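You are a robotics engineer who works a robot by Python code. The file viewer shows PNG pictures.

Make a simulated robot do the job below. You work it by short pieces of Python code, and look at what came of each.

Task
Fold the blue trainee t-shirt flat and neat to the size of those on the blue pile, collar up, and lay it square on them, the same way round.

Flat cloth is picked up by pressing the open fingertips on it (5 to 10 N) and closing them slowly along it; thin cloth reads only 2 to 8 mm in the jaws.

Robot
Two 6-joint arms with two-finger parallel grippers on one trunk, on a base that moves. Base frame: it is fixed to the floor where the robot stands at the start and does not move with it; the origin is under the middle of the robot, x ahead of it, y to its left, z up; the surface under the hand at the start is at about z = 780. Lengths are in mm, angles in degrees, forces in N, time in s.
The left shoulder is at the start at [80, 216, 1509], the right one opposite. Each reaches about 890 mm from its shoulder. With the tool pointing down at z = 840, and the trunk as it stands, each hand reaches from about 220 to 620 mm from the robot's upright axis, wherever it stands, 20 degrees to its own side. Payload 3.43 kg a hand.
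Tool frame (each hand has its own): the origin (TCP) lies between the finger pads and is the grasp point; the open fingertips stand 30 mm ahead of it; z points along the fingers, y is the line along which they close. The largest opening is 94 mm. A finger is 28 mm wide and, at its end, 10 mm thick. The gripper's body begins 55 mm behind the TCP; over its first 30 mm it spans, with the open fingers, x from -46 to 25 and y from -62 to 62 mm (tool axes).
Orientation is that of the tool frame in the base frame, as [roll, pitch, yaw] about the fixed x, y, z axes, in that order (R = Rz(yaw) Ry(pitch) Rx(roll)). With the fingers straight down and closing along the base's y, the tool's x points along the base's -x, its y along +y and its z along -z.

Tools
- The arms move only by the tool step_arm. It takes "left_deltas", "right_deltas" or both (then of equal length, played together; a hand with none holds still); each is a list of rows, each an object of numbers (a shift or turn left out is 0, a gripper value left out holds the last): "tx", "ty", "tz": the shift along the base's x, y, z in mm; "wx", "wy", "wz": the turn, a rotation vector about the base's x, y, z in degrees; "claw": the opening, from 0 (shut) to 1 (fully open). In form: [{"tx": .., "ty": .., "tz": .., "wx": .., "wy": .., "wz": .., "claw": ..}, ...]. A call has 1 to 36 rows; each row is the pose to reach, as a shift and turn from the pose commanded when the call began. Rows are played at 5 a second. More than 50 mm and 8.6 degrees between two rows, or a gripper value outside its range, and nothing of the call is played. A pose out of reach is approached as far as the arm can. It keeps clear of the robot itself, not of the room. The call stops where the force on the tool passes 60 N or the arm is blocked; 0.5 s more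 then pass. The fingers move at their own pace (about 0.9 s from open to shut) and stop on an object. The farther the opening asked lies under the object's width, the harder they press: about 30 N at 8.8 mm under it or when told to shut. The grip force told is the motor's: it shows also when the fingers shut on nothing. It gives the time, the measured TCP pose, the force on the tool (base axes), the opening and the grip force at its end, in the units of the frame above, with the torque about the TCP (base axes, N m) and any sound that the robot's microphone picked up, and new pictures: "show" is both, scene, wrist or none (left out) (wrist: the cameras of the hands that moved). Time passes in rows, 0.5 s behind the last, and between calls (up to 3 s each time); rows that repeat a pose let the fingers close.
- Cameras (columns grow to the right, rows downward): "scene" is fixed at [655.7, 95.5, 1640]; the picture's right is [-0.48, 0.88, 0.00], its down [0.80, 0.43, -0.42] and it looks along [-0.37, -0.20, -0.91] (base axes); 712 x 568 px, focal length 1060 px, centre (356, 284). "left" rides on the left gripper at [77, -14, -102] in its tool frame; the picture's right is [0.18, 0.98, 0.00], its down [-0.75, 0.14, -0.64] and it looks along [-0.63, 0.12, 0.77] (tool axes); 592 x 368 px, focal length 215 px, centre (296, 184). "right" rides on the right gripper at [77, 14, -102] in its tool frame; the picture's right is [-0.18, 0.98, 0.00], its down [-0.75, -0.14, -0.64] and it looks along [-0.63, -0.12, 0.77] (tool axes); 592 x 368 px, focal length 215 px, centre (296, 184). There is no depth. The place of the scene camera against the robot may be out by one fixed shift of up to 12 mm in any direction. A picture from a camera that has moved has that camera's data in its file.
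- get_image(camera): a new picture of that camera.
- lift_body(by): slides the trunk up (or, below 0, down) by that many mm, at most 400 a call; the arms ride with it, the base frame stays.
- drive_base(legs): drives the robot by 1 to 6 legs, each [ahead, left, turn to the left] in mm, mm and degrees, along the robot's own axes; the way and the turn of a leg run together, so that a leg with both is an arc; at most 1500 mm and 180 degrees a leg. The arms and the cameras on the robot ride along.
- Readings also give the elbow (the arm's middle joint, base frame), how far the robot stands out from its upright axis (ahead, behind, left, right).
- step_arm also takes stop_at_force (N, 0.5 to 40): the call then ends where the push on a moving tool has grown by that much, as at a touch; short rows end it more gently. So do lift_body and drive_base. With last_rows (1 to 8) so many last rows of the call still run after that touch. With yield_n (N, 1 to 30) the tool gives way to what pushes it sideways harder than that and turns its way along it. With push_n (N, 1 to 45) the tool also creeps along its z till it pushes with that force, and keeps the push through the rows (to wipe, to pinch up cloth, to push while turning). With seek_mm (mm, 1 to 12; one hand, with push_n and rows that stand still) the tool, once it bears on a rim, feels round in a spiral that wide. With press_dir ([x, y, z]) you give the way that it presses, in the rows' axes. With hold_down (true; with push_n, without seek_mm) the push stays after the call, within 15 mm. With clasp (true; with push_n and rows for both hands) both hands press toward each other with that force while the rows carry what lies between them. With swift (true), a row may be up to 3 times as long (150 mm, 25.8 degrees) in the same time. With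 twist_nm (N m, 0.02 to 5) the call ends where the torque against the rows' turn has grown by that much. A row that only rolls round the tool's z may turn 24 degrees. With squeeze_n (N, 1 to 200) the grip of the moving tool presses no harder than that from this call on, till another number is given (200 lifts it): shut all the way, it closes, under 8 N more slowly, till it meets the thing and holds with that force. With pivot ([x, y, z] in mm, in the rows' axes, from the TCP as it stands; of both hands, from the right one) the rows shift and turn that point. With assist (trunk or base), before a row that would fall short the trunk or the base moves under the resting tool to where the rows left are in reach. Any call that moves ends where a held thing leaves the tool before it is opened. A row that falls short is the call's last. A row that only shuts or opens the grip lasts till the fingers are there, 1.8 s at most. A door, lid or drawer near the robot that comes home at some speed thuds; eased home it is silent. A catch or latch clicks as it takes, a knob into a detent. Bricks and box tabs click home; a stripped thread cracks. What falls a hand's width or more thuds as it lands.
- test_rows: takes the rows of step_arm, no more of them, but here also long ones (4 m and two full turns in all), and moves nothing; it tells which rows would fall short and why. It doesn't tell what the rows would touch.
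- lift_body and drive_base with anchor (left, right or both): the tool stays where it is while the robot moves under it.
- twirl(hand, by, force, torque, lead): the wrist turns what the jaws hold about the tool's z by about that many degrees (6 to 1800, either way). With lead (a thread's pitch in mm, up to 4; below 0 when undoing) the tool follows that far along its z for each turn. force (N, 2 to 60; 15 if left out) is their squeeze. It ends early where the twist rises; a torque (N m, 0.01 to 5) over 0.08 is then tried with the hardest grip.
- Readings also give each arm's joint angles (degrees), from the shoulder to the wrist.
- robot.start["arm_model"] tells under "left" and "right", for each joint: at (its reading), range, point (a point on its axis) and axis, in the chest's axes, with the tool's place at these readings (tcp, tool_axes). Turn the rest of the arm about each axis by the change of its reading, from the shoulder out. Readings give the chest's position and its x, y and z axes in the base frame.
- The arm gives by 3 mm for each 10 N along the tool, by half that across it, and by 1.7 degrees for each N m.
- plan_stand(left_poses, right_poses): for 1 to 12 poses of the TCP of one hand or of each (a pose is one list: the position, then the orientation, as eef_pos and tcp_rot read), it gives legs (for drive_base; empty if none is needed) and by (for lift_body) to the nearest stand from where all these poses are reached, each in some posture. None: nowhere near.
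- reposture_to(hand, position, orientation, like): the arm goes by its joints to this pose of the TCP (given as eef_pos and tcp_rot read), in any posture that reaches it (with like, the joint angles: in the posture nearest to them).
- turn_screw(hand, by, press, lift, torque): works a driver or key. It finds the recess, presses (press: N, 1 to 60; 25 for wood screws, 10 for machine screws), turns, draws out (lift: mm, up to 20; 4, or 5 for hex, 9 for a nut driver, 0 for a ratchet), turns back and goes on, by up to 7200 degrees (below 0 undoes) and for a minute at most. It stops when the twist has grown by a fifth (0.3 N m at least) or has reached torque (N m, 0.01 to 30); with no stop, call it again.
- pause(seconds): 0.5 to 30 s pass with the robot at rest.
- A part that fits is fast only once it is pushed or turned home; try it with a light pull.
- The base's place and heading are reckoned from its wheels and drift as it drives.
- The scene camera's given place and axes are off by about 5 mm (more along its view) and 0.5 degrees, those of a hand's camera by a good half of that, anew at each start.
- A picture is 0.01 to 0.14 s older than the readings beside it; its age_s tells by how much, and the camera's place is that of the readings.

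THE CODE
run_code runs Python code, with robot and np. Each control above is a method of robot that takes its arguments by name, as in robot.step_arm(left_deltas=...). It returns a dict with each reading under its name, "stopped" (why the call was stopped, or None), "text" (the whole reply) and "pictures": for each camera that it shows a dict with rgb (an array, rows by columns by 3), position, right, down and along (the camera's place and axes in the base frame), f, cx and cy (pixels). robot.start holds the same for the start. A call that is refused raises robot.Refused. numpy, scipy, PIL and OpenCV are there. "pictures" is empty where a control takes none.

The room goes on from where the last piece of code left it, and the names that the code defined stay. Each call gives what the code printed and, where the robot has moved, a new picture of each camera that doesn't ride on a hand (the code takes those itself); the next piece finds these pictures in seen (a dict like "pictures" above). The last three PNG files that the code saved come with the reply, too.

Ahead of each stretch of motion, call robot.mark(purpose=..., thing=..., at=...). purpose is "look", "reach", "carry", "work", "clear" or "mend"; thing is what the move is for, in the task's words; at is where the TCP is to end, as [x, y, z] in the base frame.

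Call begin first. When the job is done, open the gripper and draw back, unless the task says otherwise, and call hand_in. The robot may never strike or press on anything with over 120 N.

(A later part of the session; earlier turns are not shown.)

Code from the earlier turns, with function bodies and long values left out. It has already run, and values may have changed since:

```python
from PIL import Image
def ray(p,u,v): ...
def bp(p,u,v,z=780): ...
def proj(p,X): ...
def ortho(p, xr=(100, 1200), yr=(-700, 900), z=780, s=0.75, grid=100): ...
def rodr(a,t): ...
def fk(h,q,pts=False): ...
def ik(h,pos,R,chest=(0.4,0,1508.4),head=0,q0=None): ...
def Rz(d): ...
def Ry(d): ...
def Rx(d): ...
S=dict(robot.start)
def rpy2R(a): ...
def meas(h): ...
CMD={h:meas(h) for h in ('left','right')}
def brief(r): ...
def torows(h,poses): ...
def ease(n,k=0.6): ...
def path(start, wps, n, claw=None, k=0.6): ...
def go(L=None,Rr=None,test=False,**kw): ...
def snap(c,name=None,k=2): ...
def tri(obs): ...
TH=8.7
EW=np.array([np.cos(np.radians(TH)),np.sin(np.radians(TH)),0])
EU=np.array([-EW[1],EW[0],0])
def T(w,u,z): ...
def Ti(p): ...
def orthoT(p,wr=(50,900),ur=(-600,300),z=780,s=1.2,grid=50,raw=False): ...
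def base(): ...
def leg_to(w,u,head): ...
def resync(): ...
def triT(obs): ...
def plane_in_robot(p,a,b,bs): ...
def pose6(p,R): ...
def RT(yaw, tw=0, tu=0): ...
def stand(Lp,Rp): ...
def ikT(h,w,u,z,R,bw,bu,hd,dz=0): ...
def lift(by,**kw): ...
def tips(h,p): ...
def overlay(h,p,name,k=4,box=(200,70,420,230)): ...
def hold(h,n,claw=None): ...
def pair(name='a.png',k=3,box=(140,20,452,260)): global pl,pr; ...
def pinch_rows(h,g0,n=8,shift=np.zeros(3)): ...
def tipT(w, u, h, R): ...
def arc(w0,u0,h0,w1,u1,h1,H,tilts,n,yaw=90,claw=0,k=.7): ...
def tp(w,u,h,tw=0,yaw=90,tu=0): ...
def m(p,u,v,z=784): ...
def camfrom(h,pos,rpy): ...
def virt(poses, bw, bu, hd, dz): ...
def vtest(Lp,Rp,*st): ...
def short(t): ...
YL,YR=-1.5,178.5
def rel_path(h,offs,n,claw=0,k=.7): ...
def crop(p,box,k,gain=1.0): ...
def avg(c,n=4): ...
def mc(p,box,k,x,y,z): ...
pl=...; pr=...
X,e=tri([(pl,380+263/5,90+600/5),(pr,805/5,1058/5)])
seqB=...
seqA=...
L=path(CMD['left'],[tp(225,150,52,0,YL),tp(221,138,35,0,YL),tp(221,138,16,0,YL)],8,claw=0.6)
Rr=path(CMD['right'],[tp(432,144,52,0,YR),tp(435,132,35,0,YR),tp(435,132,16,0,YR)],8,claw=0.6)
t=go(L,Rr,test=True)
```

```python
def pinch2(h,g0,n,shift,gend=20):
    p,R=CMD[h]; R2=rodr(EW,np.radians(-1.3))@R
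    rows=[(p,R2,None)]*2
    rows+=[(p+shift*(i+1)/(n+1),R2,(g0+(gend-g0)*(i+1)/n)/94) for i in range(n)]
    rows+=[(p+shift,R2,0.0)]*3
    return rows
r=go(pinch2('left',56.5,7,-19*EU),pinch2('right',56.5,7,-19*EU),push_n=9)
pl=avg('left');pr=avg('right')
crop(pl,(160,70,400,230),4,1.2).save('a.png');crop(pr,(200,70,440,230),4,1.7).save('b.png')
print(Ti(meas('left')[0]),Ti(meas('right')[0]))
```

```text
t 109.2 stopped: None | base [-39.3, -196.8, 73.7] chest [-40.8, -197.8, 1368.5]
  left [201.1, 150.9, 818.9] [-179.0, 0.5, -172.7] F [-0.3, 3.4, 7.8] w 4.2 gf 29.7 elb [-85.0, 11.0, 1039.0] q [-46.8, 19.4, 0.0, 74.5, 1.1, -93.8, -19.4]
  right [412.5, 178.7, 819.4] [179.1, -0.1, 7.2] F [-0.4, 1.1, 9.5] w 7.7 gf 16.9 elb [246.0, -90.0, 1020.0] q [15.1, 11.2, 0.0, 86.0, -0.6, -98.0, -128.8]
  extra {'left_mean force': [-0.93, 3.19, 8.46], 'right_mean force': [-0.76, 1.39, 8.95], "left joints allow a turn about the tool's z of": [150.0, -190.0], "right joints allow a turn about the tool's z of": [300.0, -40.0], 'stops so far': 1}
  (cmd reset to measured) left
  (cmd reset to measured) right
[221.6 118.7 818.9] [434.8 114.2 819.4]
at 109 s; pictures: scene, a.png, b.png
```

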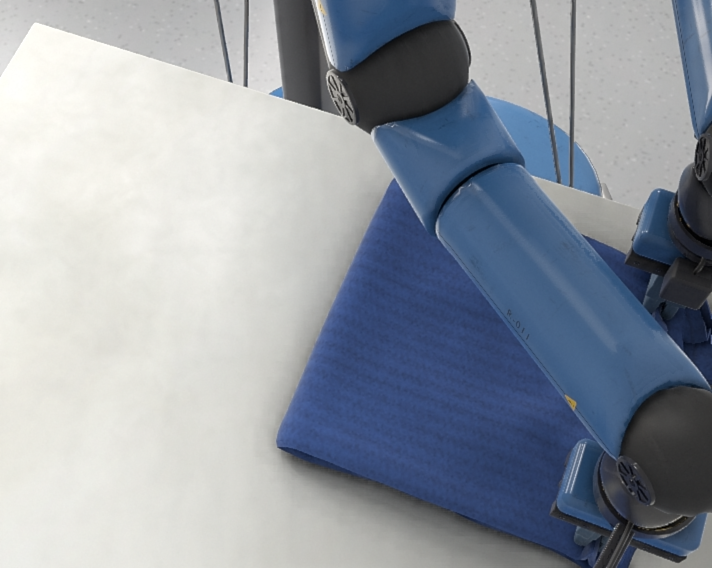

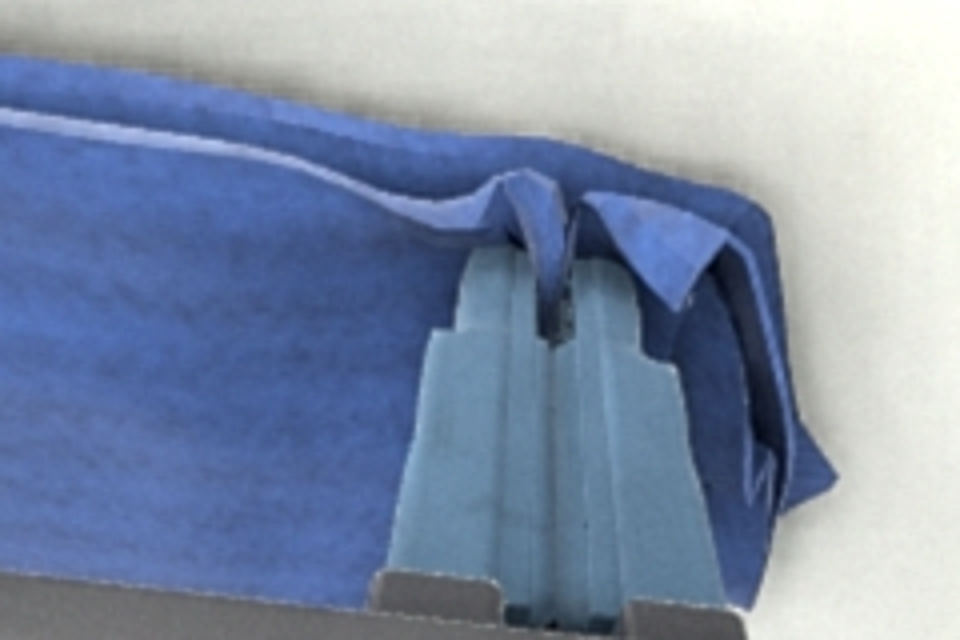

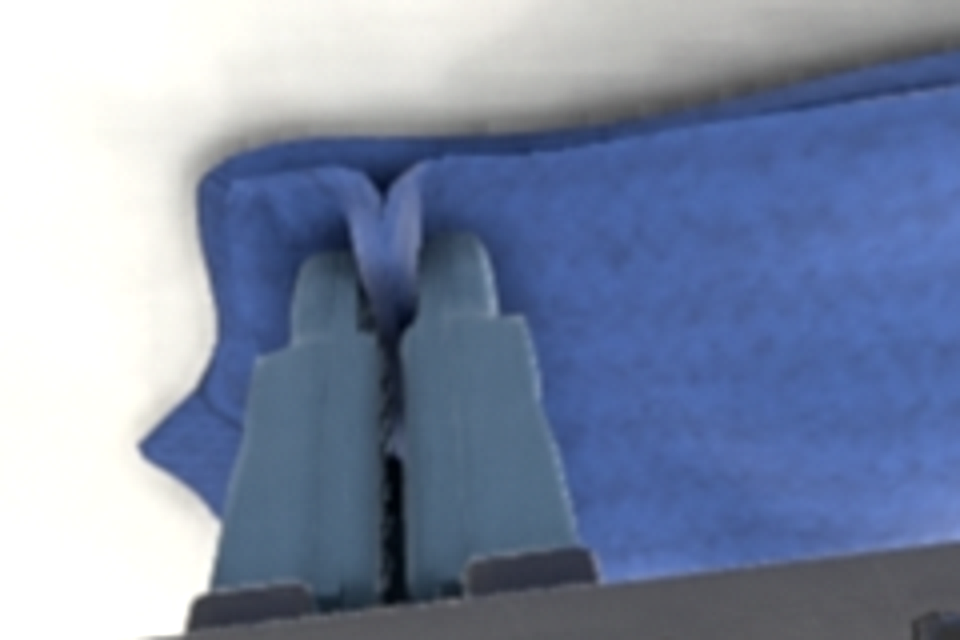

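```python
robot.mark(purpose='mend',thing='folded blue t-shirt: spread the hem out again',at=T(221,150,845).tolist())
def unpinch(h,g0,g1,n,shift):
    p,R=CMD[h]
    return [(p+shift*(i+1)/n,R,(g0+(g1-g0)*(i+1)/n)/94) for i in range(n)]
r=go(unpinch('left',12,56,6,19*EU),unpinch('right',14,54,6,18*EU),push_n=6)
L=path(CMD['left'],[tp(221,143,30,0,YL,-3),tp(221,152,42,0,YL,-6)],4,claw=0.74)
Rr=path(CMD['right'],[tp(435,137,30,0,YR,-3),tp(435,146,42,0,YR,-6)],4,claw=0.74)
L[0]=(L[0][0],L[0][1],None);Rr[0]=(Rr[0][0],Rr[0][1],None);L[1]=(L[1][0],L[1][1],None);Rr[1]=(Rr[1][0],Rr[1][1],None)
r=go(L,Rr); resync()
pl=avg('left');pr=avg('right')
crop(pl,(140,50,420,230),4,1.2).save('a.png');crop(pr,(180,50,460,230),4,1.7).save('b.png')
print(Ti(meas('left')[0]),Ti(meas('right')[0]))
```

```text
t 111.0 stopped: None | base [-39.3, -196.8, 73.7] chest [-40.1, -198.7, 1368.5]
  left [198.2, 168.6, 818.3] [-178.4, 0.1, -172.9] F [0.5, -1.2, 6.2] w 55.9 gf 0.0 elb [-81.0, 20.0, 1043.0] q [-44.5, 20.8, 0.0, 72.3, 1.5, -93.6, -22.0]
  right [410.2, 193.9, 818.0] [178.4, 0.1, 7.2] F [-0.2, -1.9, 4.9] w 54.1 gf 0.2 elb [251.0, -76.0, 1025.0] q [13.6, 13.6, 0.0, 82.5, -0.9, -97.6, -127.3]
  extra {"left joints allow a turn about the tool's z of": [150.0, -190.0], "right joints allow a turn about the tool's z of": [300.0, -40.0], 'stops so far': 1}
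  (cmd reset to measured) left
  (cmd reset to measured) right
t 112.8 stopped: None | base [-39.3, -196.8, 73.7] chest [-39.3, -196.7, 1368.4]
  left [194.6, 188.4, 850.9] [-174.4, 0.3, -172.9] F [0.5, 0.7, -0.2] w 70.0 gf 0.0 elb [-78.0, 35.0, 1048.0] q [-40.8, 22.6, 0.0, 75.2, 5.2, -100.0, -24.9]
  right [407.9, 214.0, 850.9] [174.4, -0.2, 7.2] F [0.3, -1.6, -0.1] w 70.0 gf 0.0 elb [258.0, -50.0, 1036.0] q [10.9, 18.1, 0.0, 82.1, -3.5, -104.6, -125.3]
  extra {"left joints allow a turn about the tool's z of": [140.0, -190.0], "right joints allow a turn about the tool's z of": [290.0, -40.0], 'stops so far': 1}
[220.9 156.8 850.9] [435.6 149.8 850.9]
at 113 s; pictures: scene, a.png, b.png
```

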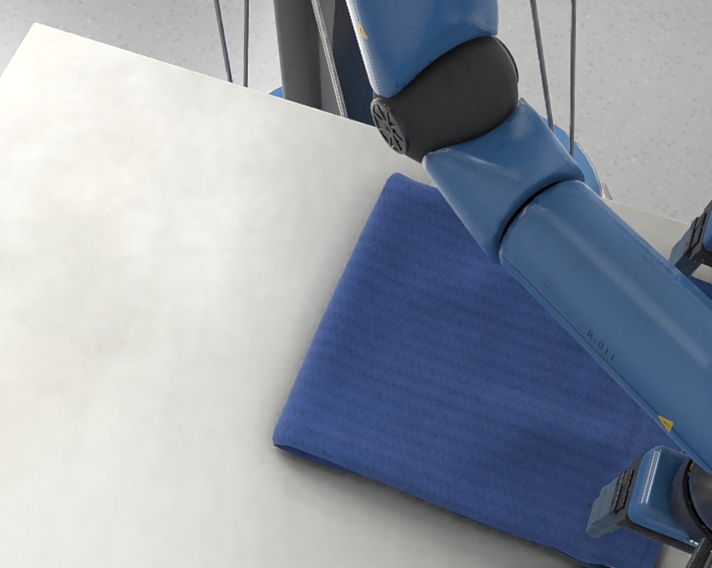

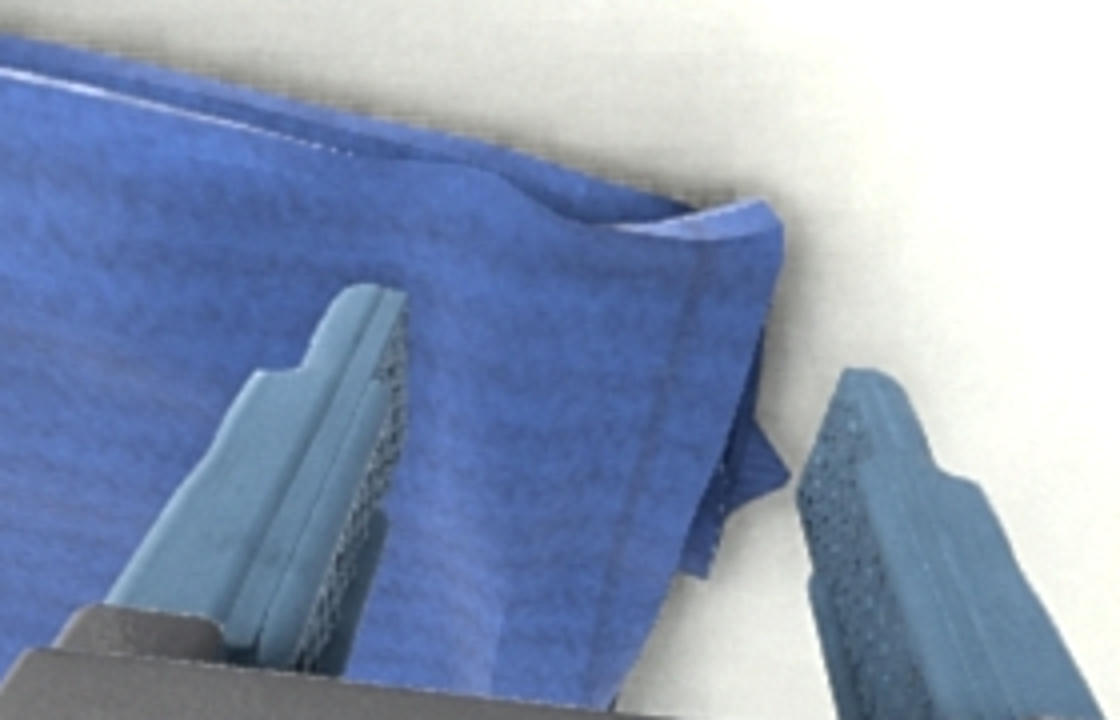

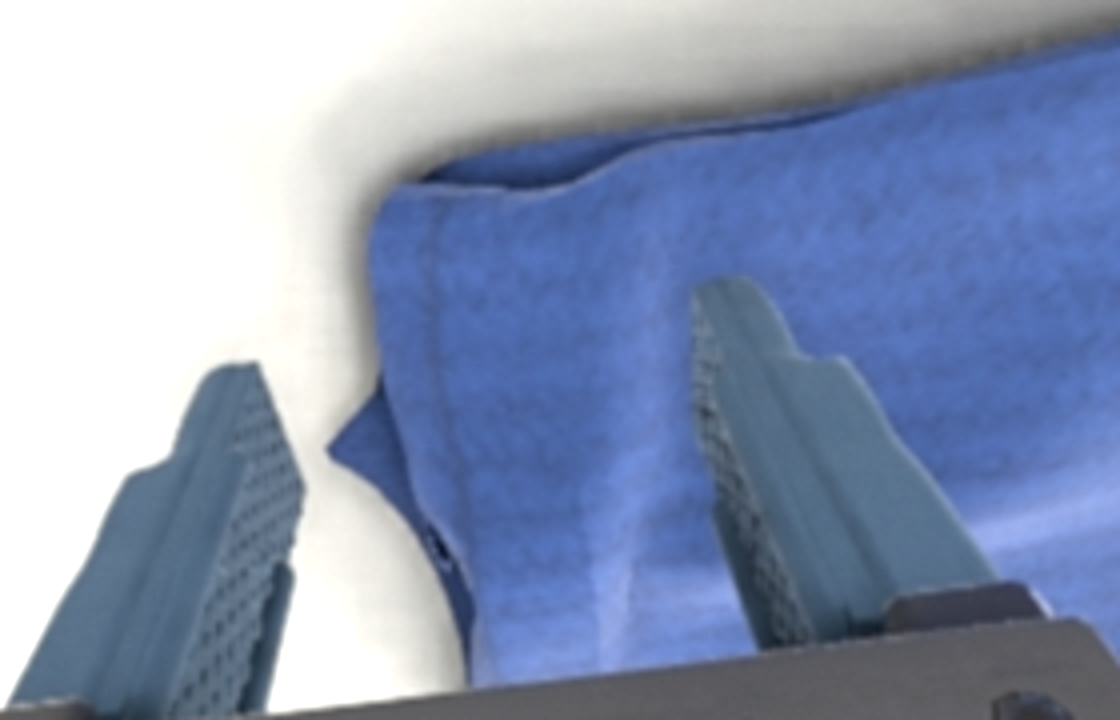

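```python
bl=(140,50,420,230);br=(180,50,460,230)
print('L corner',mc(pl,bl,4,765,202,800),'hem',mc(pl,bl,4,780,260,802),mc(pl,bl,4,745,390,800),mc(pl,bl,4,680,560,800),'flap hem',mc(pl,bl,4,708,578,793),'neck',mc(pl,bl,4,790,475,784),'neck base',mc(pl,bl,4,757,415,784),'side',mc(pl,bl,4,500,145,786),mc(pl,bl,4,690,205,784),'top side',mc(pl,bl,4,610,228,795))
print('R corner',mc(pr,br,4,395,188,798),'hem',mc(pr,br,4,368,260,800),mc(pr,br,4,383,375,800),'neck',mc(pr,br,4,328,450,784),'neck base',mc(pr,br,4,378,385,784),'side',mc(pr,br,4,600,135,786),'sh corner',mc(pr,br,4,455,160,784),'top side',mc(pr,br,4,530,192,795))
print(S['left_contact_force'],S['right_contact_force'])
```

```text
L corner [190.4 170.7 800. ] hem [199.  175.7 802. ] [226.8 176.3 800. ] [273.7 172.4 800. ] flap hem [283.8 181.2 793. ] neck [255.3 194.4 784. ] neck base [241.1 182.8 784. ] side [193.6 121.6 786. ] [198.5 158.6 784. ] top side [201.7 144.6 795. ]
R corner [466.3 149.6 798. ] hem [455.8 157.6 800. ] [432.7 161.2 800. ] neck [409.1 180.6 784. ] neck base [422.3 164.9 784. ] side [462.9 110.7 786. ] sh corner [464.4 138.  784. ] top side [458.9 126.2 795. ]
[0.5, 0.7, -0.2] [0.3, -1.6, -0.1]
at 113 s; pictures: none, as the robot has not moved
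```

```python
ZT=780.3
def scoop_pose(w,ui,hi,g,yaw,al=None):
    if al is None: al=min(14,np.degrees(np.arcsin(8.5/(g+7))))
    R=RT(yaw,0,-al); a=R[:,2]; c=R[:,1]*np.sign(R[:,1]@EU)
    return (T(w,ui,ZT+hi)-30*a+g/2*c,R,g/94)
WL,WR,UL,UR=219,438,116,104
L=path(CMD['left'],[scoop_pose(WL,UL,30,70,YL)[:2],scoop_pose(WL,UL,14,70,YL)[:2]],4)
Rr=path(CMD['right'],[scoop_pose(WR,UR,30,70,YR)[:2],scoop_pose(WR,UR,14,70,YR)[:2]],4)
t=go(L,Rr,test=True)
if 'every row' in t['text']:
    robot.mark(purpose='reach',thing='folded blue t-shirt, all layers at both shoulders',at=scoop_pose(WL,UL,8.5,70,YL)[0].tolist())
    r=go(L,Rr)
    r=go(hold('left',6),hold('right',6),push_n=9)
    print(r['left_wrist_torque'],r['right_wrist_torque'])
    def fingers(h):
        p,R=meas(h); g=S[h+'_gripper_width']; c=R[:,1]*np.sign(R[:,1]@EU)
        return Ti(p+30*R[:,2]-g/2*c),Ti(p+30*R[:,2]+(g/2+7)*c)
    print(fingers('left'),fingers('right'))
    pl=avg('left');pr=avg('right')
    crop(pl,(160,70,420,230),4,1.2).save('a.png');crop(pr,(180,70,440,230),4,1.7).save('b.png')
```

```text
every row is in reach
t 114.0 stopped: None | base [-39.3, -196.8, 73.7] chest [-39.3, -196.8, 1368.5]
  left [194.6, 185.2, 820.9] [-173.7, -0.1, -172.4] F [-1.3, -0.3, -2.2] w 70.2 gf 0.2 elb [-76.0, 35.0, 1049.0] q [-40.9, 22.9, 0.0, 69.4, 5.7, -95.1, -24.8]
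  right [412.0, 206.2, 820.3] [173.8, -0.3, 7.2] F [0.0, -1.0, 0.8] w 70.0 gf 0.0 elb [258.0, -54.0, 1034.0] q [11.6, 17.4, 0.0, 77.5, -3.9, -99.8, -125.8]
  extra {"left joints allow a turn about the tool's z of": [140.0, -190.0], "right joints allow a turn about the tool's z of": [290.0, -40.0], 'stops so far': 1}
t 115.7 stopped: None | base [-39.3, -196.9, 73.7] chest [-40.6, -199.1, 1368.5]
  left [194.7, 182.1, 814.9] [-173.6, 0.2, -172.5] F [0.3, -2.9, 9.1] w 68.6 gf 0.1 elb [-76.0, 35.0, 1049.0] q [-41.0, 22.9, 0.0, 68.2, 5.9, -93.7, -24.8]
  right [412.1, 205.4, 815.0] [174.0, -0.4, 7.3] F [-0.4, -0.7, 8.1] w 69.7 gf 0.1 elb [258.0, -54.0, 1034.0] q [11.7, 17.6, 0.0, 76.2, -3.8, -98.5, -125.8]
  extra {'left_mean force': [-1.0, -0.59, 6.71], 'right_mean force': [-0.19, -0.73, 5.85], "left joints allow a turn about the tool's z of": [140.0, -190.0], "right joints allow a turn about the tool's z of": [290.0, -40.0], 'stops so far': 1}
  (cmd reset to measured) left
  (cmd reset to measured) right
[-0.05, 0.15, 0.07] [0.25, -0.15, 0.04]
(array([219.3, 113.1, 788.9]), array([220.9, 188.2, 780.5])) (array([437.7, 102.9, 788.8]), array([439.6, 179.2, 780.8]))
at 116 s; pictures: scene, a.png, b.png
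```

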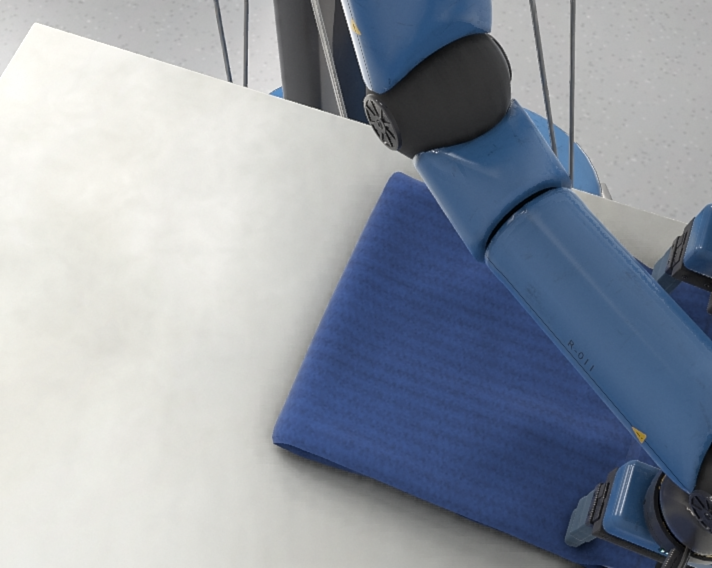

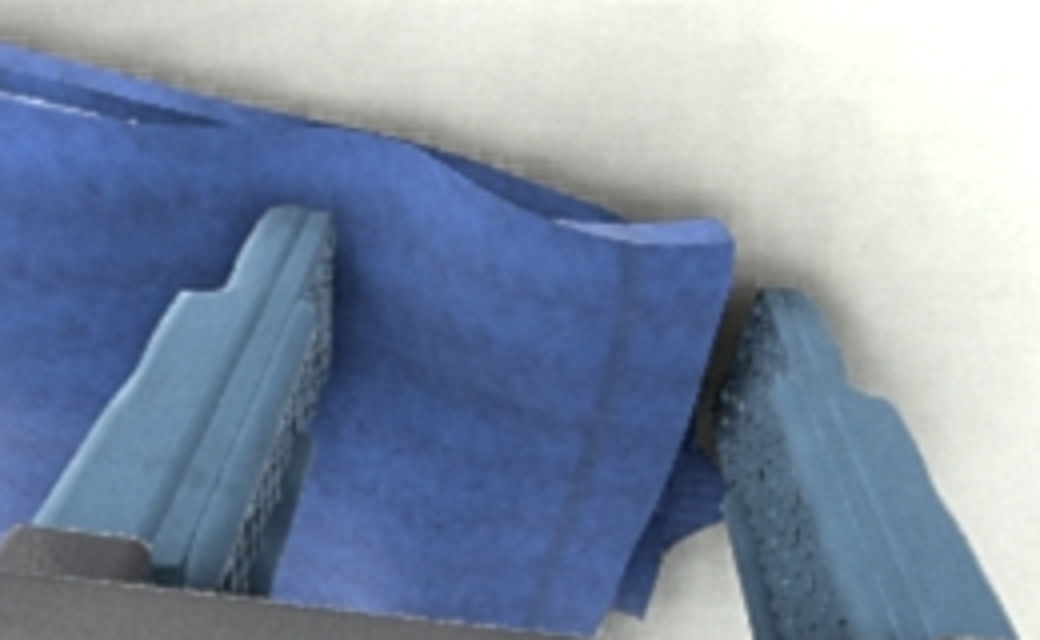

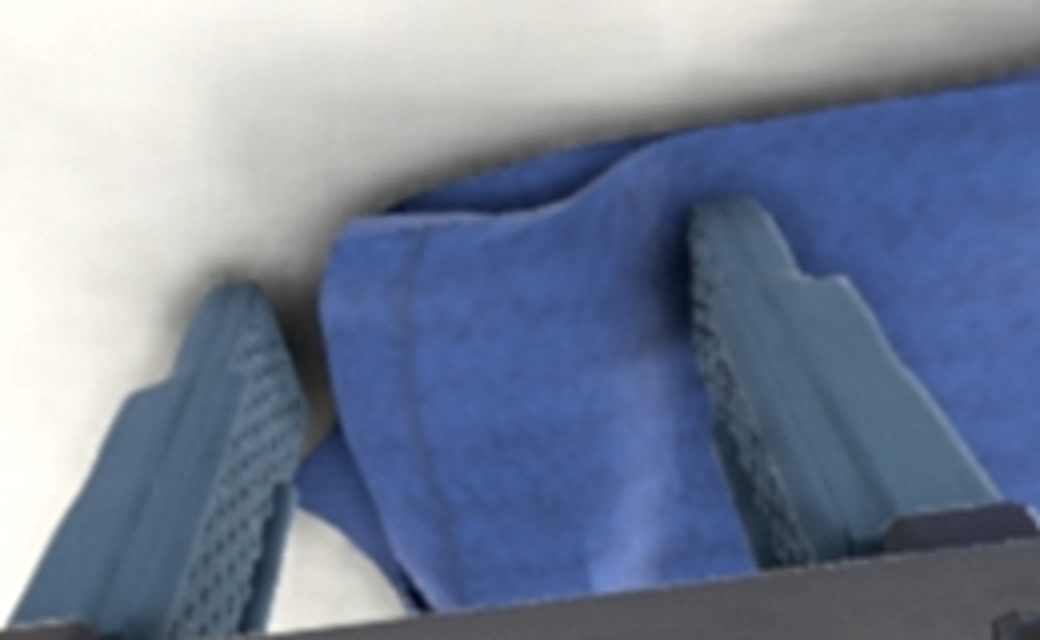

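```python
def scoop_rows(h,yaw):
    f=fingers(h)[0]; hi=f[2]-ZT; g0=S[h+'_gripper_width']
    rows=[]
    for g in np.linspace(g0,21,11)[1:]:
        al=min(15.5,np.degrees(np.arcsin(9.4/(g+7))))
        rows.append(scoop_pose(f[0],f[1],hi+0.3,g,yaw,al))
    last=scoop_pose(f[0],f[1],hi+0.3,15,yaw,15.5)
    rows+=[(last[0],last[1],0.0)]*3
    return rows
r=go(scoop_rows('left',YL),scoop_rows('right',YR),push_n=9)
print(fingers('left'),fingers('right'))
pl=avg('left');pr=avg('right')
crop(pl,(160,70,420,230),4,1.2).save('a.png');crop(pr,(180,70,440,230),4,1.7).save('b.png')
```

```text
t 119.3 stopped: None | base [-39.3, -196.8, 73.7] chest [-40.5, -198.4, 1368.5]
  left [198.4, 161.4, 816.1] [-164.3, 0.6, -172.8] F [0.7, -0.4, 7.3] w 10.3 gf 28.8 elb [-74.0, 41.0, 1052.0] q [-39.8, 23.9, 0.0, 65.7, 14.4, -96.1, -25.9]
  right [415.7, 182.8, 815.2] [164.0, -0.4, 7.0] F [1.5, -0.4, 9.2] w 10.8 gf 29.5 elb [262.0, -43.0, 1039.0] q [11.0, 19.5, 0.0, 72.2, -9.6, -104.7, -125.8]
  extra {'left_mean force': [-0.09, -0.26, 7.15], 'right_mean force': [1.28, -0.19, 8.2], "left joints allow a turn about the tool's z of": [140.0, -190.0], "right joints allow a turn about the tool's z of": [290.0, -40.0], 'stops so far': 1}
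  (cmd reset to measured) left
  (cmd reset to measured) right
(array([220.5, 116.5, 788.6]), array([221. , 133.1, 783.9])) (array([438.4, 104.4, 787.9]), array([438.9, 121.5, 782.9]))
at 119 s; pictures: scene, a.png, b.png
```

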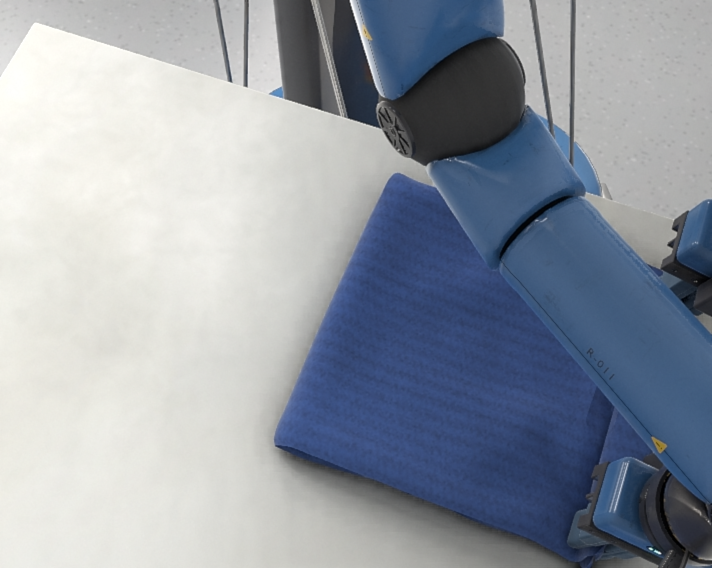

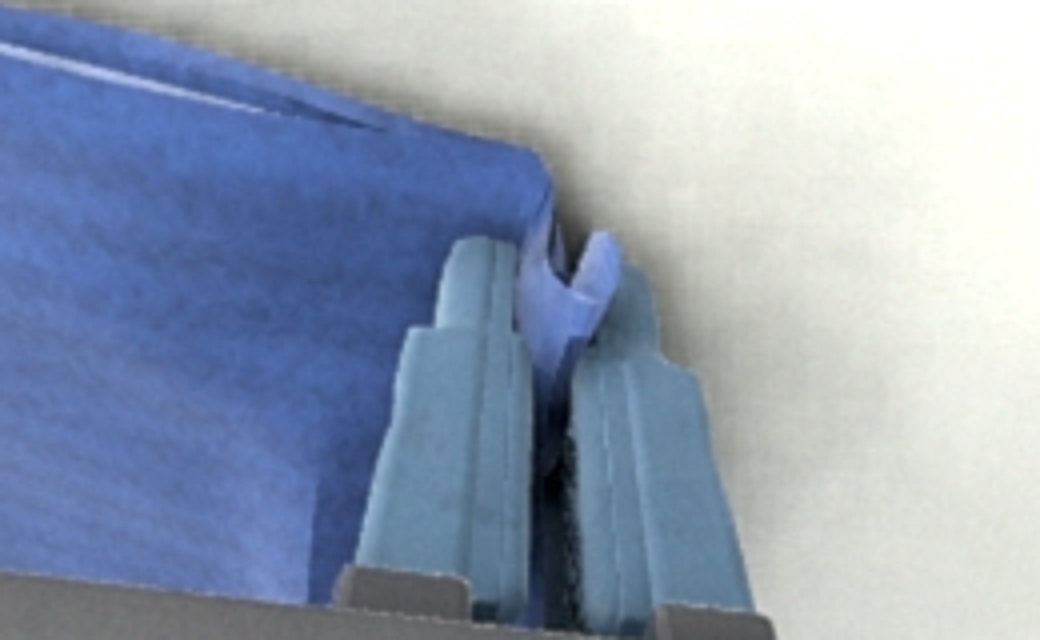

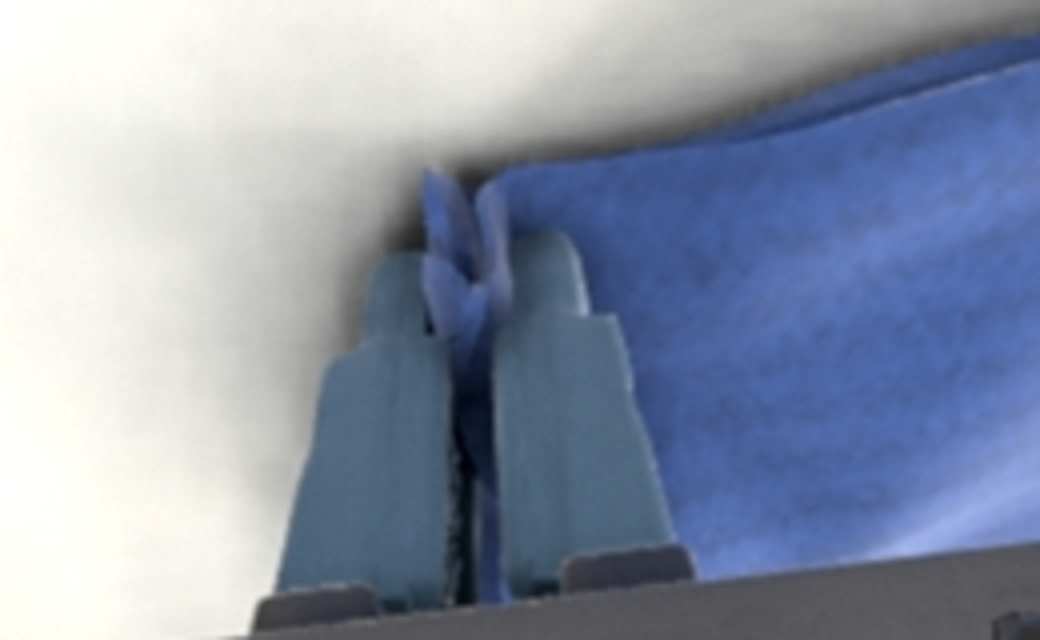

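```python
WL,WR=220,438
L=path(CMD['left'],[tp(WL,124,30,0,YL,-10),tp(WL,138,80,0,YL,3),tp(WL,158,130,0,-1,15)],10,claw=0)
Rr=path(CMD['right'],[tp(WR,113,29,0,YR,-10),tp(WR,130,78,0,YR,3),tp(WR,152,127,0,179,15)],10,claw=0)
t=go(L,Rr,test=True)
if 'every row' in t['text']:
    robot.mark(purpose='carry',thing='folded blue t-shirt to the blue pile',at=T(303,490,880).tolist())
    r=go(L,Rr); resync()
    pl=avg('left');pr=avg('right')
    crop(pl,(0,0,592,260),2,1.1).save('a.png');crop(pr,(0,0,592,260),2,1.5).save('b.png')
```

```text
every row is in reach
t 121.7 stopped: None | base [-39.3, -196.8, 73.7] chest [-39.2, -196.8, 1368.4]
  left [193.7, 181.9, 936.4] [165.0, -0.9, -172.2] F [-1.0, 1.1, -2.5] w 9.5 gf 26.3 elb [-76.0, 6.0, 1042.0] q [-49.7, 20.5, 0.0, 93.0, -15.5, -109.4, -21.9]
  right [411.1, 208.8, 934.1] [-164.8, 0.2, 7.8] F [-0.1, -0.8, 0.4] w 9.7 gf 26.1 elb [250.0, -92.0, 1021.0] q [17.8, 11.3, 0.0, 105.8, 10.6, -105.5, -128.1]
  extra {"left joints allow a turn about the tool's z of": [150.0, -190.0], "right joints allow a turn about the tool's z of": [300.0, -40.0], 'stops so far': 1}
  (cmd reset to measured) left
  (cmd reset to measured) right
at 122 s; pictures: scene, a.png, b.png
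```

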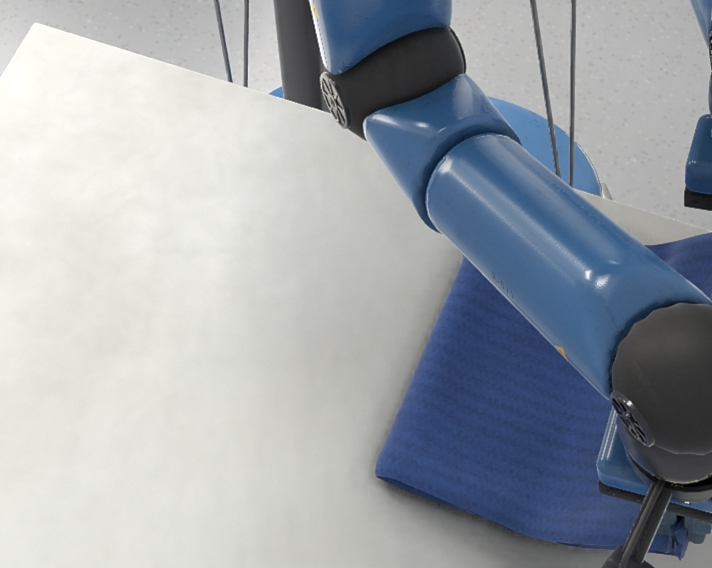

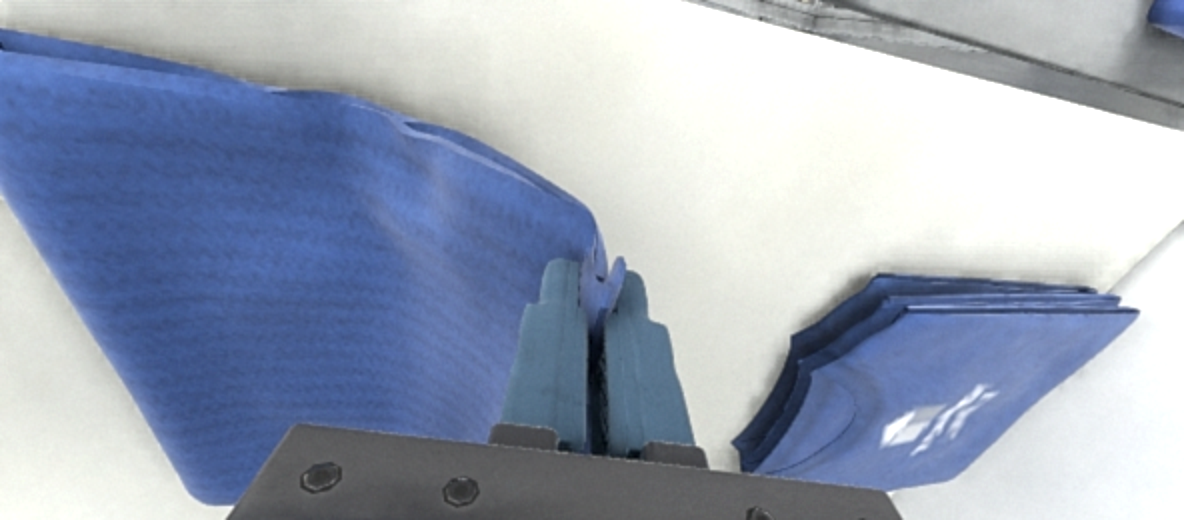

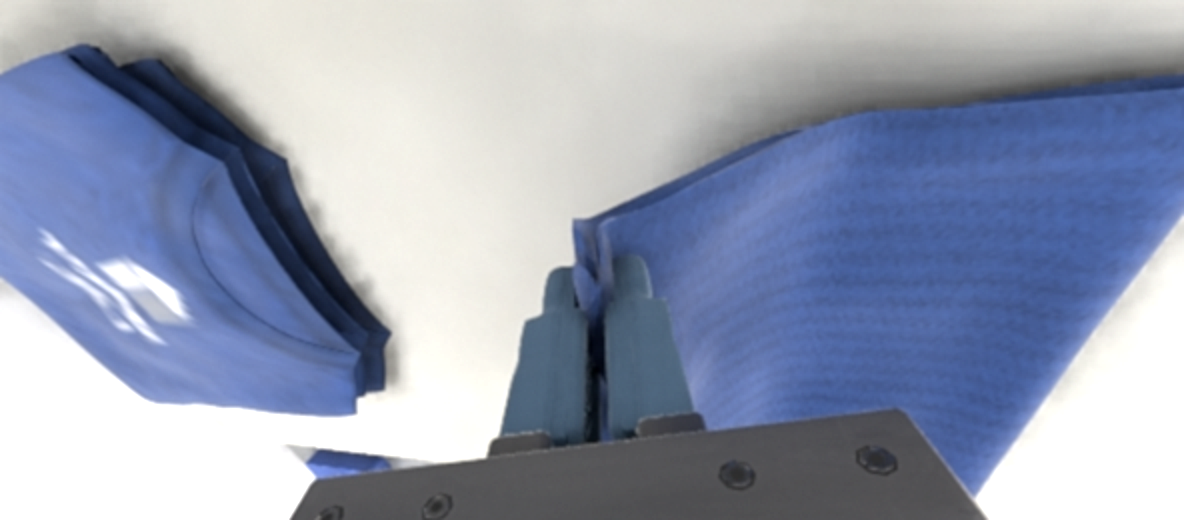

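```python
PL4,PR4=pl,pr
L=path(CMD['left'],[tp(232,205,220,0,0,31),tp(262,250,295,0,0,44),tp(298,295,355,0,0,52)],16,claw=0,k=.85)
Rr=path(CMD['right'],[tp(450,204,216,0,180,31),tp(480,251,290,0,180,44),tp(516,297,350,0,180,52)],16,claw=0,k=.85)
t=go(L,Rr,test=True)
if 'every row' in t['text']:
    r=go(L,Rr)
    pl=avg('left');pr=avg('right')
    crop(pl,(0,0,592,300),2,1.1).save('a.png');crop(pr,(0,0,592,300),2,1.4).save('b.png')
```

```text
every row is in reach
t 129.4 stopped: None | base [-39.3, -196.8, 73.7] chest [-39.0, -196.6, 1368.4]
  left [252.5, 313.5, 1156.4] [128.0, 0.0, -171.3] F [-0.6, 0.6, -1.9] w 9.0 gf 25.3 elb [23.0, 45.0, 1122.0] q [-50.6, 41.5, 0.0, 85.5, -51.5, -102.4, -37.5]
  right [467.9, 348.0, 1151.7] [-128.0, -0.1, 8.8] F [1.5, -0.5, 2.9] w 9.0 gf 23.8 elb [332.0, -7.0, 1082.0] q [22.9, 32.3, 0.0, 102.3, 35.9, -93.3, -122.1]
  extra {"left joints allow a turn about the tool's z of": [130.0, -210.0], "right joints allow a turn about the tool's z of": [290.0, -50.0], 'stops so far': 1}
at 130 s; pictures: scene, a.png, b.png
```

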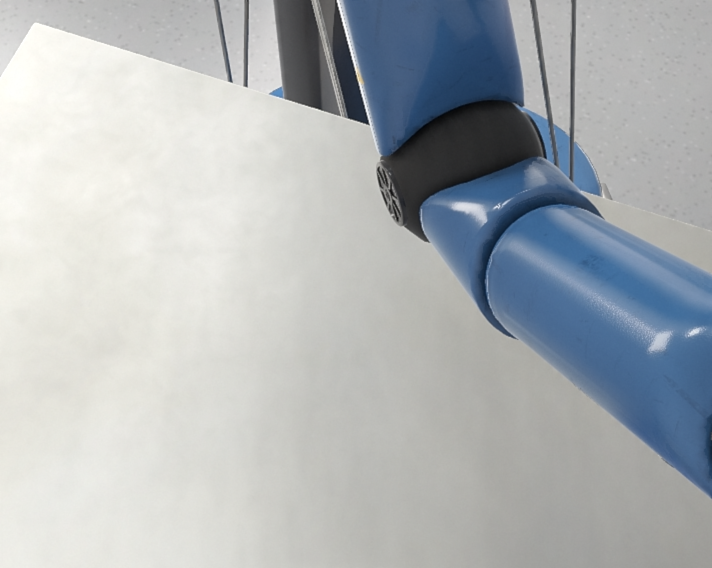

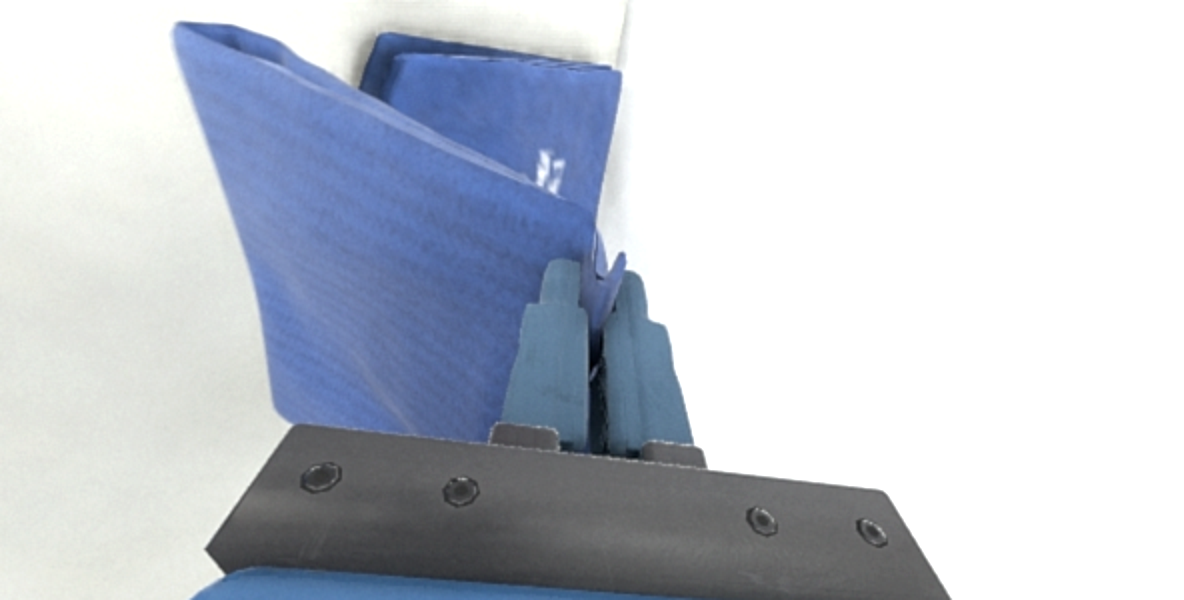

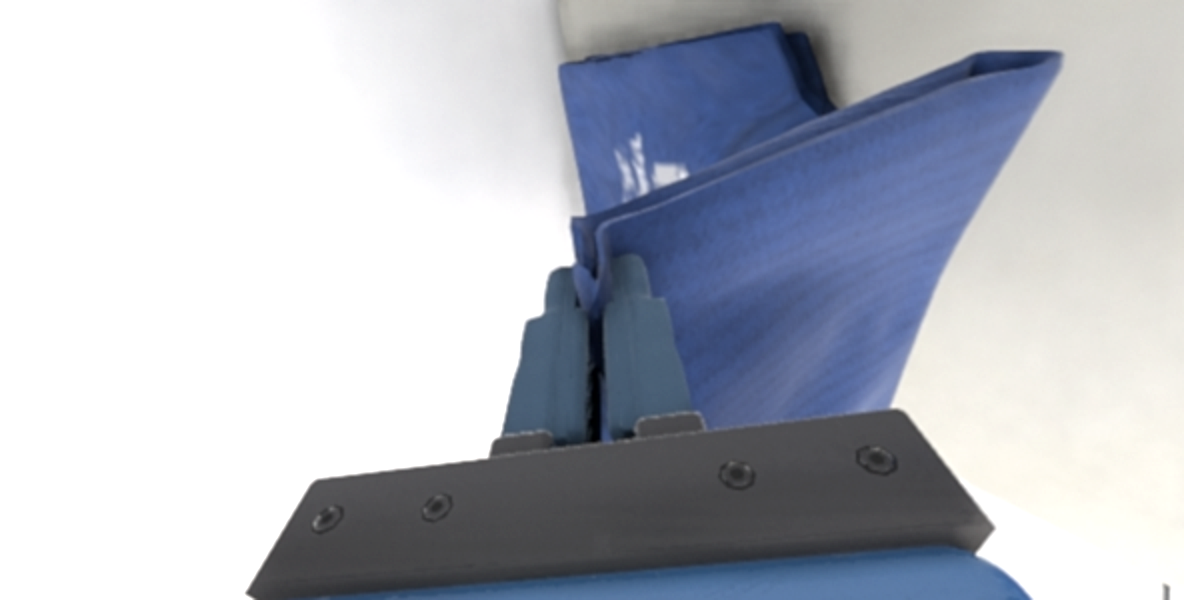

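```python
print('far nose corner',triT([(pl,277,412),(pr,1060,55)]))
for z in (860,870,880): print(z,'near nose corner',m(pl,177,25,z),'far',m(pr,1061,54,z))
for z in (830,837): print(z,'pile',m(pl,398,57,z),m(pl,620,70,z),m(pr,778,25,z),m(pr,560,65,z))
print('tri',triT([(pl,620,70),(PL4,1138,311)]),triT([(pl,398,57),(PL4,908,309)]),triT([(pr,778,25),(PR4,68,55)]),triT([(PR4,355,414),(PL4,908,309)]),triT([(PR4,152,401),(PL4,1138,311)]),triT([(PR4,360,354),(PL4,812,372)]))
print('wall',m(pl,630,0,781),m(pl,620,60,781),m(pr,557,0,781),m(pr,563,55,781))
print(fingers('left'),fingers('right'))
PL5,PR5=pl,pr
```

```text
far nose corner (array([534. , 251.3, 874.1]), [1.0, 1.0])
860 near nose corner [267.1 278.7 860. ] far [531.9 253.  860. ]
870 near nose corner [265.8 275.9 870. ] far [533.7 250.9 870. ]
880 near nose corner [264.4 273.1 880. ] far [535.4 248.9 880. ]
830 pile [278.2 425.6 830. ] [273.7 741.7 830. ] [556.1 433.8 830. ] [545.4 743.9 830. ]
837 pile [277.1 421.1 837. ] [272.7 731.3 837. ] [556.8 429.1 837. ] [546.2 733.4 837. ]
tri (array([272.7, 732.5, 836.2]), [0.1, 0.1]) (array([272.5, 423. , 838.1]), [5.1, 5.1]) (array([553.8, 432.9, 833.1]), [2.7, 2.7]) (array([274.2, 441. , 829.5]), [0.2, 0.2]) (array([275.2, 745.4, 832.4]), [0.2, 0.2]) (array([341., 395., 822.]), [0.3, 0.3])
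wall [202.4 806.9 781. ] [268.7 809.6 781. ] [609.3 795.3 781. ] [550.4 805.  781. ]
(array([ 297. ,  292.6, 1134.4]), array([ 297. ,  302.4, 1147. ])) (array([ 515.2,  294.1, 1129.7]), array([ 515.1,  303.9, 1142.3]))
at 130 s; pictures: none, as the robot has not moved
```

```python
r=robot.drive_base(legs=[leg_to(-66,80,base()[2])]); brief(r); resync()
print('base',Ti([*base()[:2],0]),base()[2]-TH,fingers('left'),fingers('right'))
pl=avg('left');pr=avg('right')
crop(pl,(0,0,400,260),3,1.1).save('a.png');crop(pr,(192,0,592,260),3,1.4).save('b.png')
```

```text
t 132.9 stopped: None | base [-75.1, 69.6, 73.3] chest [-75.6, 66.7, 1368.5]
  left [219.2, 575.0, 1156.4] [127.9, 0.0, -171.5] F [0.0, 1.4, -1.2] w 9.0 gf 24.6 elb [-12.0, 309.0, 1122.0] q [-50.6, 41.5, 0.0, 85.3, -51.5, -102.4, -37.4]
  right [434.1, 609.2, 1151.8] [-128.0, -0.1, 8.5] F [1.8, 0.7, 3.0] w 9.0 gf 24.5 elb [297.0, 255.0, 1082.0] q [22.9, 32.3, 0.0, 102.2, 35.9, -93.2, -122.2]
  extra {'stops so far': 1}
base [-63.7  80.2   0. ] 64.6 (array([ 303.7,  556.1, 1134.4]), array([ 303.8,  566. , 1147. ])) (array([ 521.4,  557.4, 1129.8]), array([ 521.4,  567.2, 1142.4]))
at 133 s; pictures: scene, a.png, b.png
```

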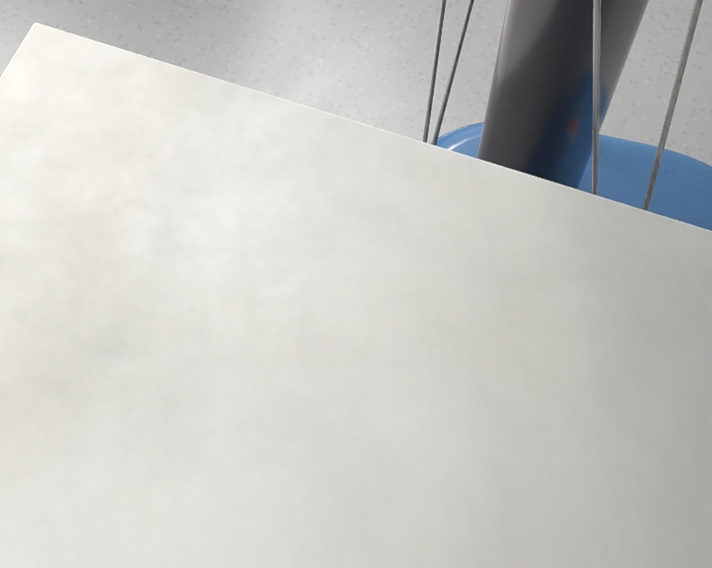

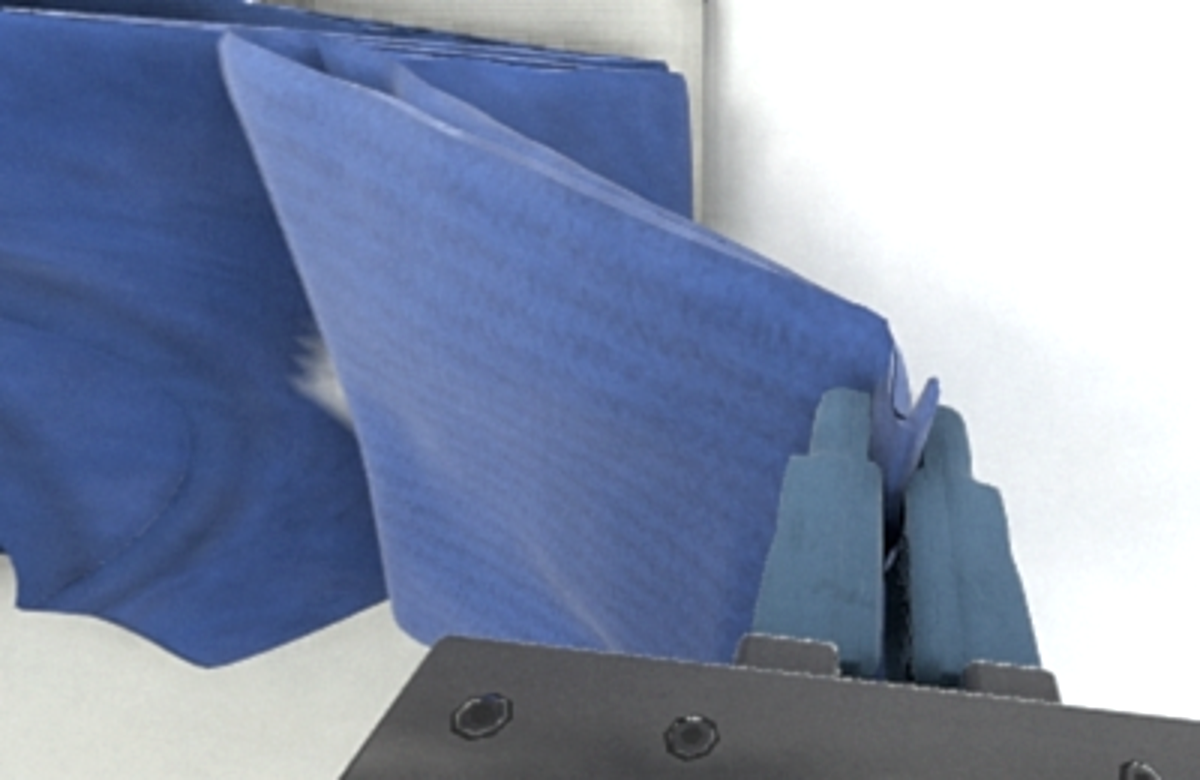

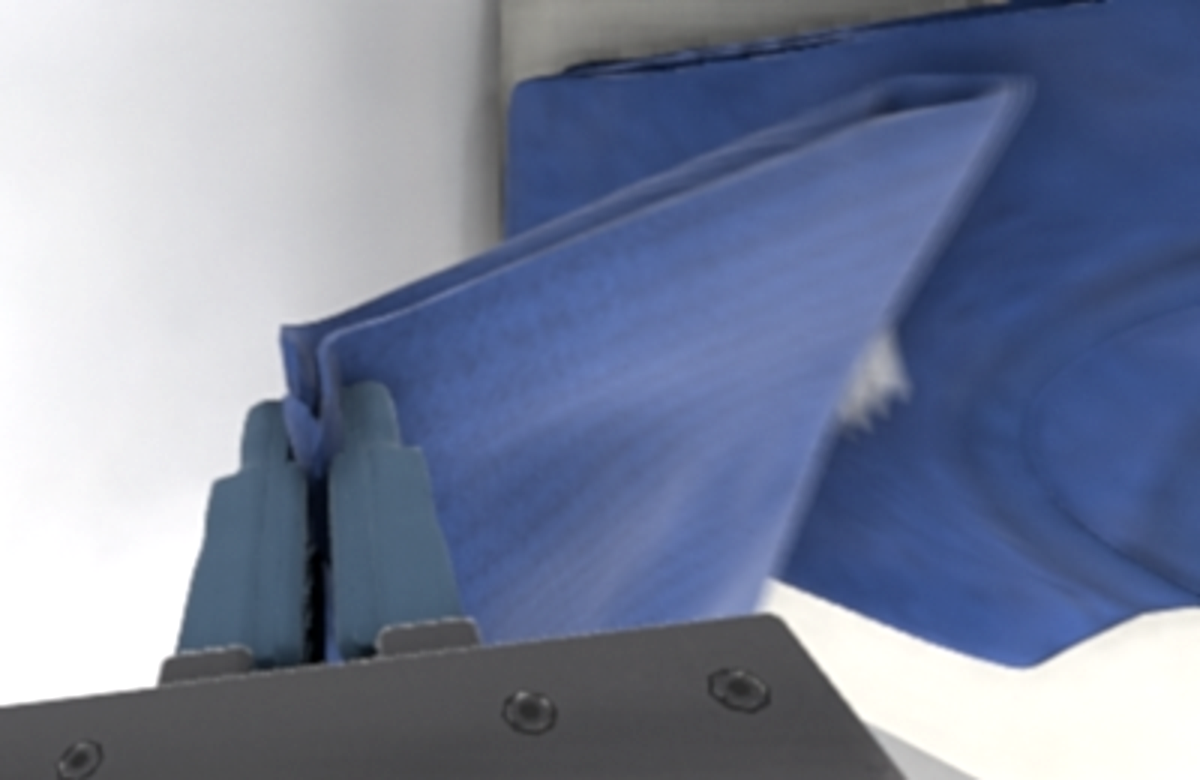

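```python
bl=(0,0,400,260);br=(192,0,592,260)
for z in (829,835):
    print(z,'L: far shoulder',mc(pl,bl,3,207,668,z),'far neck',mc(pl,bl,3,17,608,z-8),'far side',mc(pl,bl,3,385,600,z),'near fold',mc(pl,bl,3,686,76,z),'fold edge',mc(pl,bl,3,692,215,z),'near side',mc(pl,bl,3,0,13,z),mc(pl,bl,3,500,62,z))
    print(z,'R: near shoulder',mc(pr,br,3,1028,669,z),'near side',mc(pr,br,3,775,580,z),'far fold',mc(pr,br,3,511,85,z),'fold edge',mc(pr,br,3,504,235,z),'far side',mc(pr,br,3,1000,10,z),mc(pr,br,3,700,64,z))
print('wall',mc(pl,bl,3,703,20,780),mc(pl,bl,3,703,200,780),mc(pr,br,3,498,20,780))
pl=snap('left');pr=snap('right')
a=orthoT(pl,wr=(220,620),ur=(350,830),z=833,s=1.9,grid=50);b=orthoT(pr,wr=(220,620),ur=(350,830),z=833,s=1.9,grid=50)
im=Image.new('RGB',(1824,760));im.paste(a,(0,0));im.paste(b,(912,0));im.save('c.png')
PL6,PR6=pl,pr
```

```text
829 L: far shoulder [554.5 431.4 829. ] far neck [490.  395.2 821. ] far side [558.7 513.6 829. ] near fold [277.9 749.  829. ] fold edge [353.8 752.1 829. ] near side [277.8 485.1 829. ] [279.  640.2 829. ]
829 R: near shoulder [281.4 425.7 829. ] near side [273.  540.7 829. ] far fold [546.  748.9 829. ] fold edge [462.7 753.9 829. ] far side [554.3 535.6 829. ] [547.2 639.4 829. ]
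835 L: far shoulder [549.3 431.6 835. ] far neck [485.9 396.  827. ] far side [553.4 512.6 835. ] near fold [277.1 744.2 835. ] fold edge [351.8 747.3 835. ] near side [277.  484.5 835. ] [278.2 637.1 835. ]
835 R: near shoulder [286.5 426.1 835. ] near side [278.2 539.2 835. ] far fold [546.9 744.  835. ] fold edge [464.9 749.  835. ] far side [555.  534.2 835. ] [548.  636.3 835. ]
wall [253.7 802.5 780. ] [360.5 802.2 780. ] [574.4 798.9 780. ]
at 134 s; pictures: c.png
```

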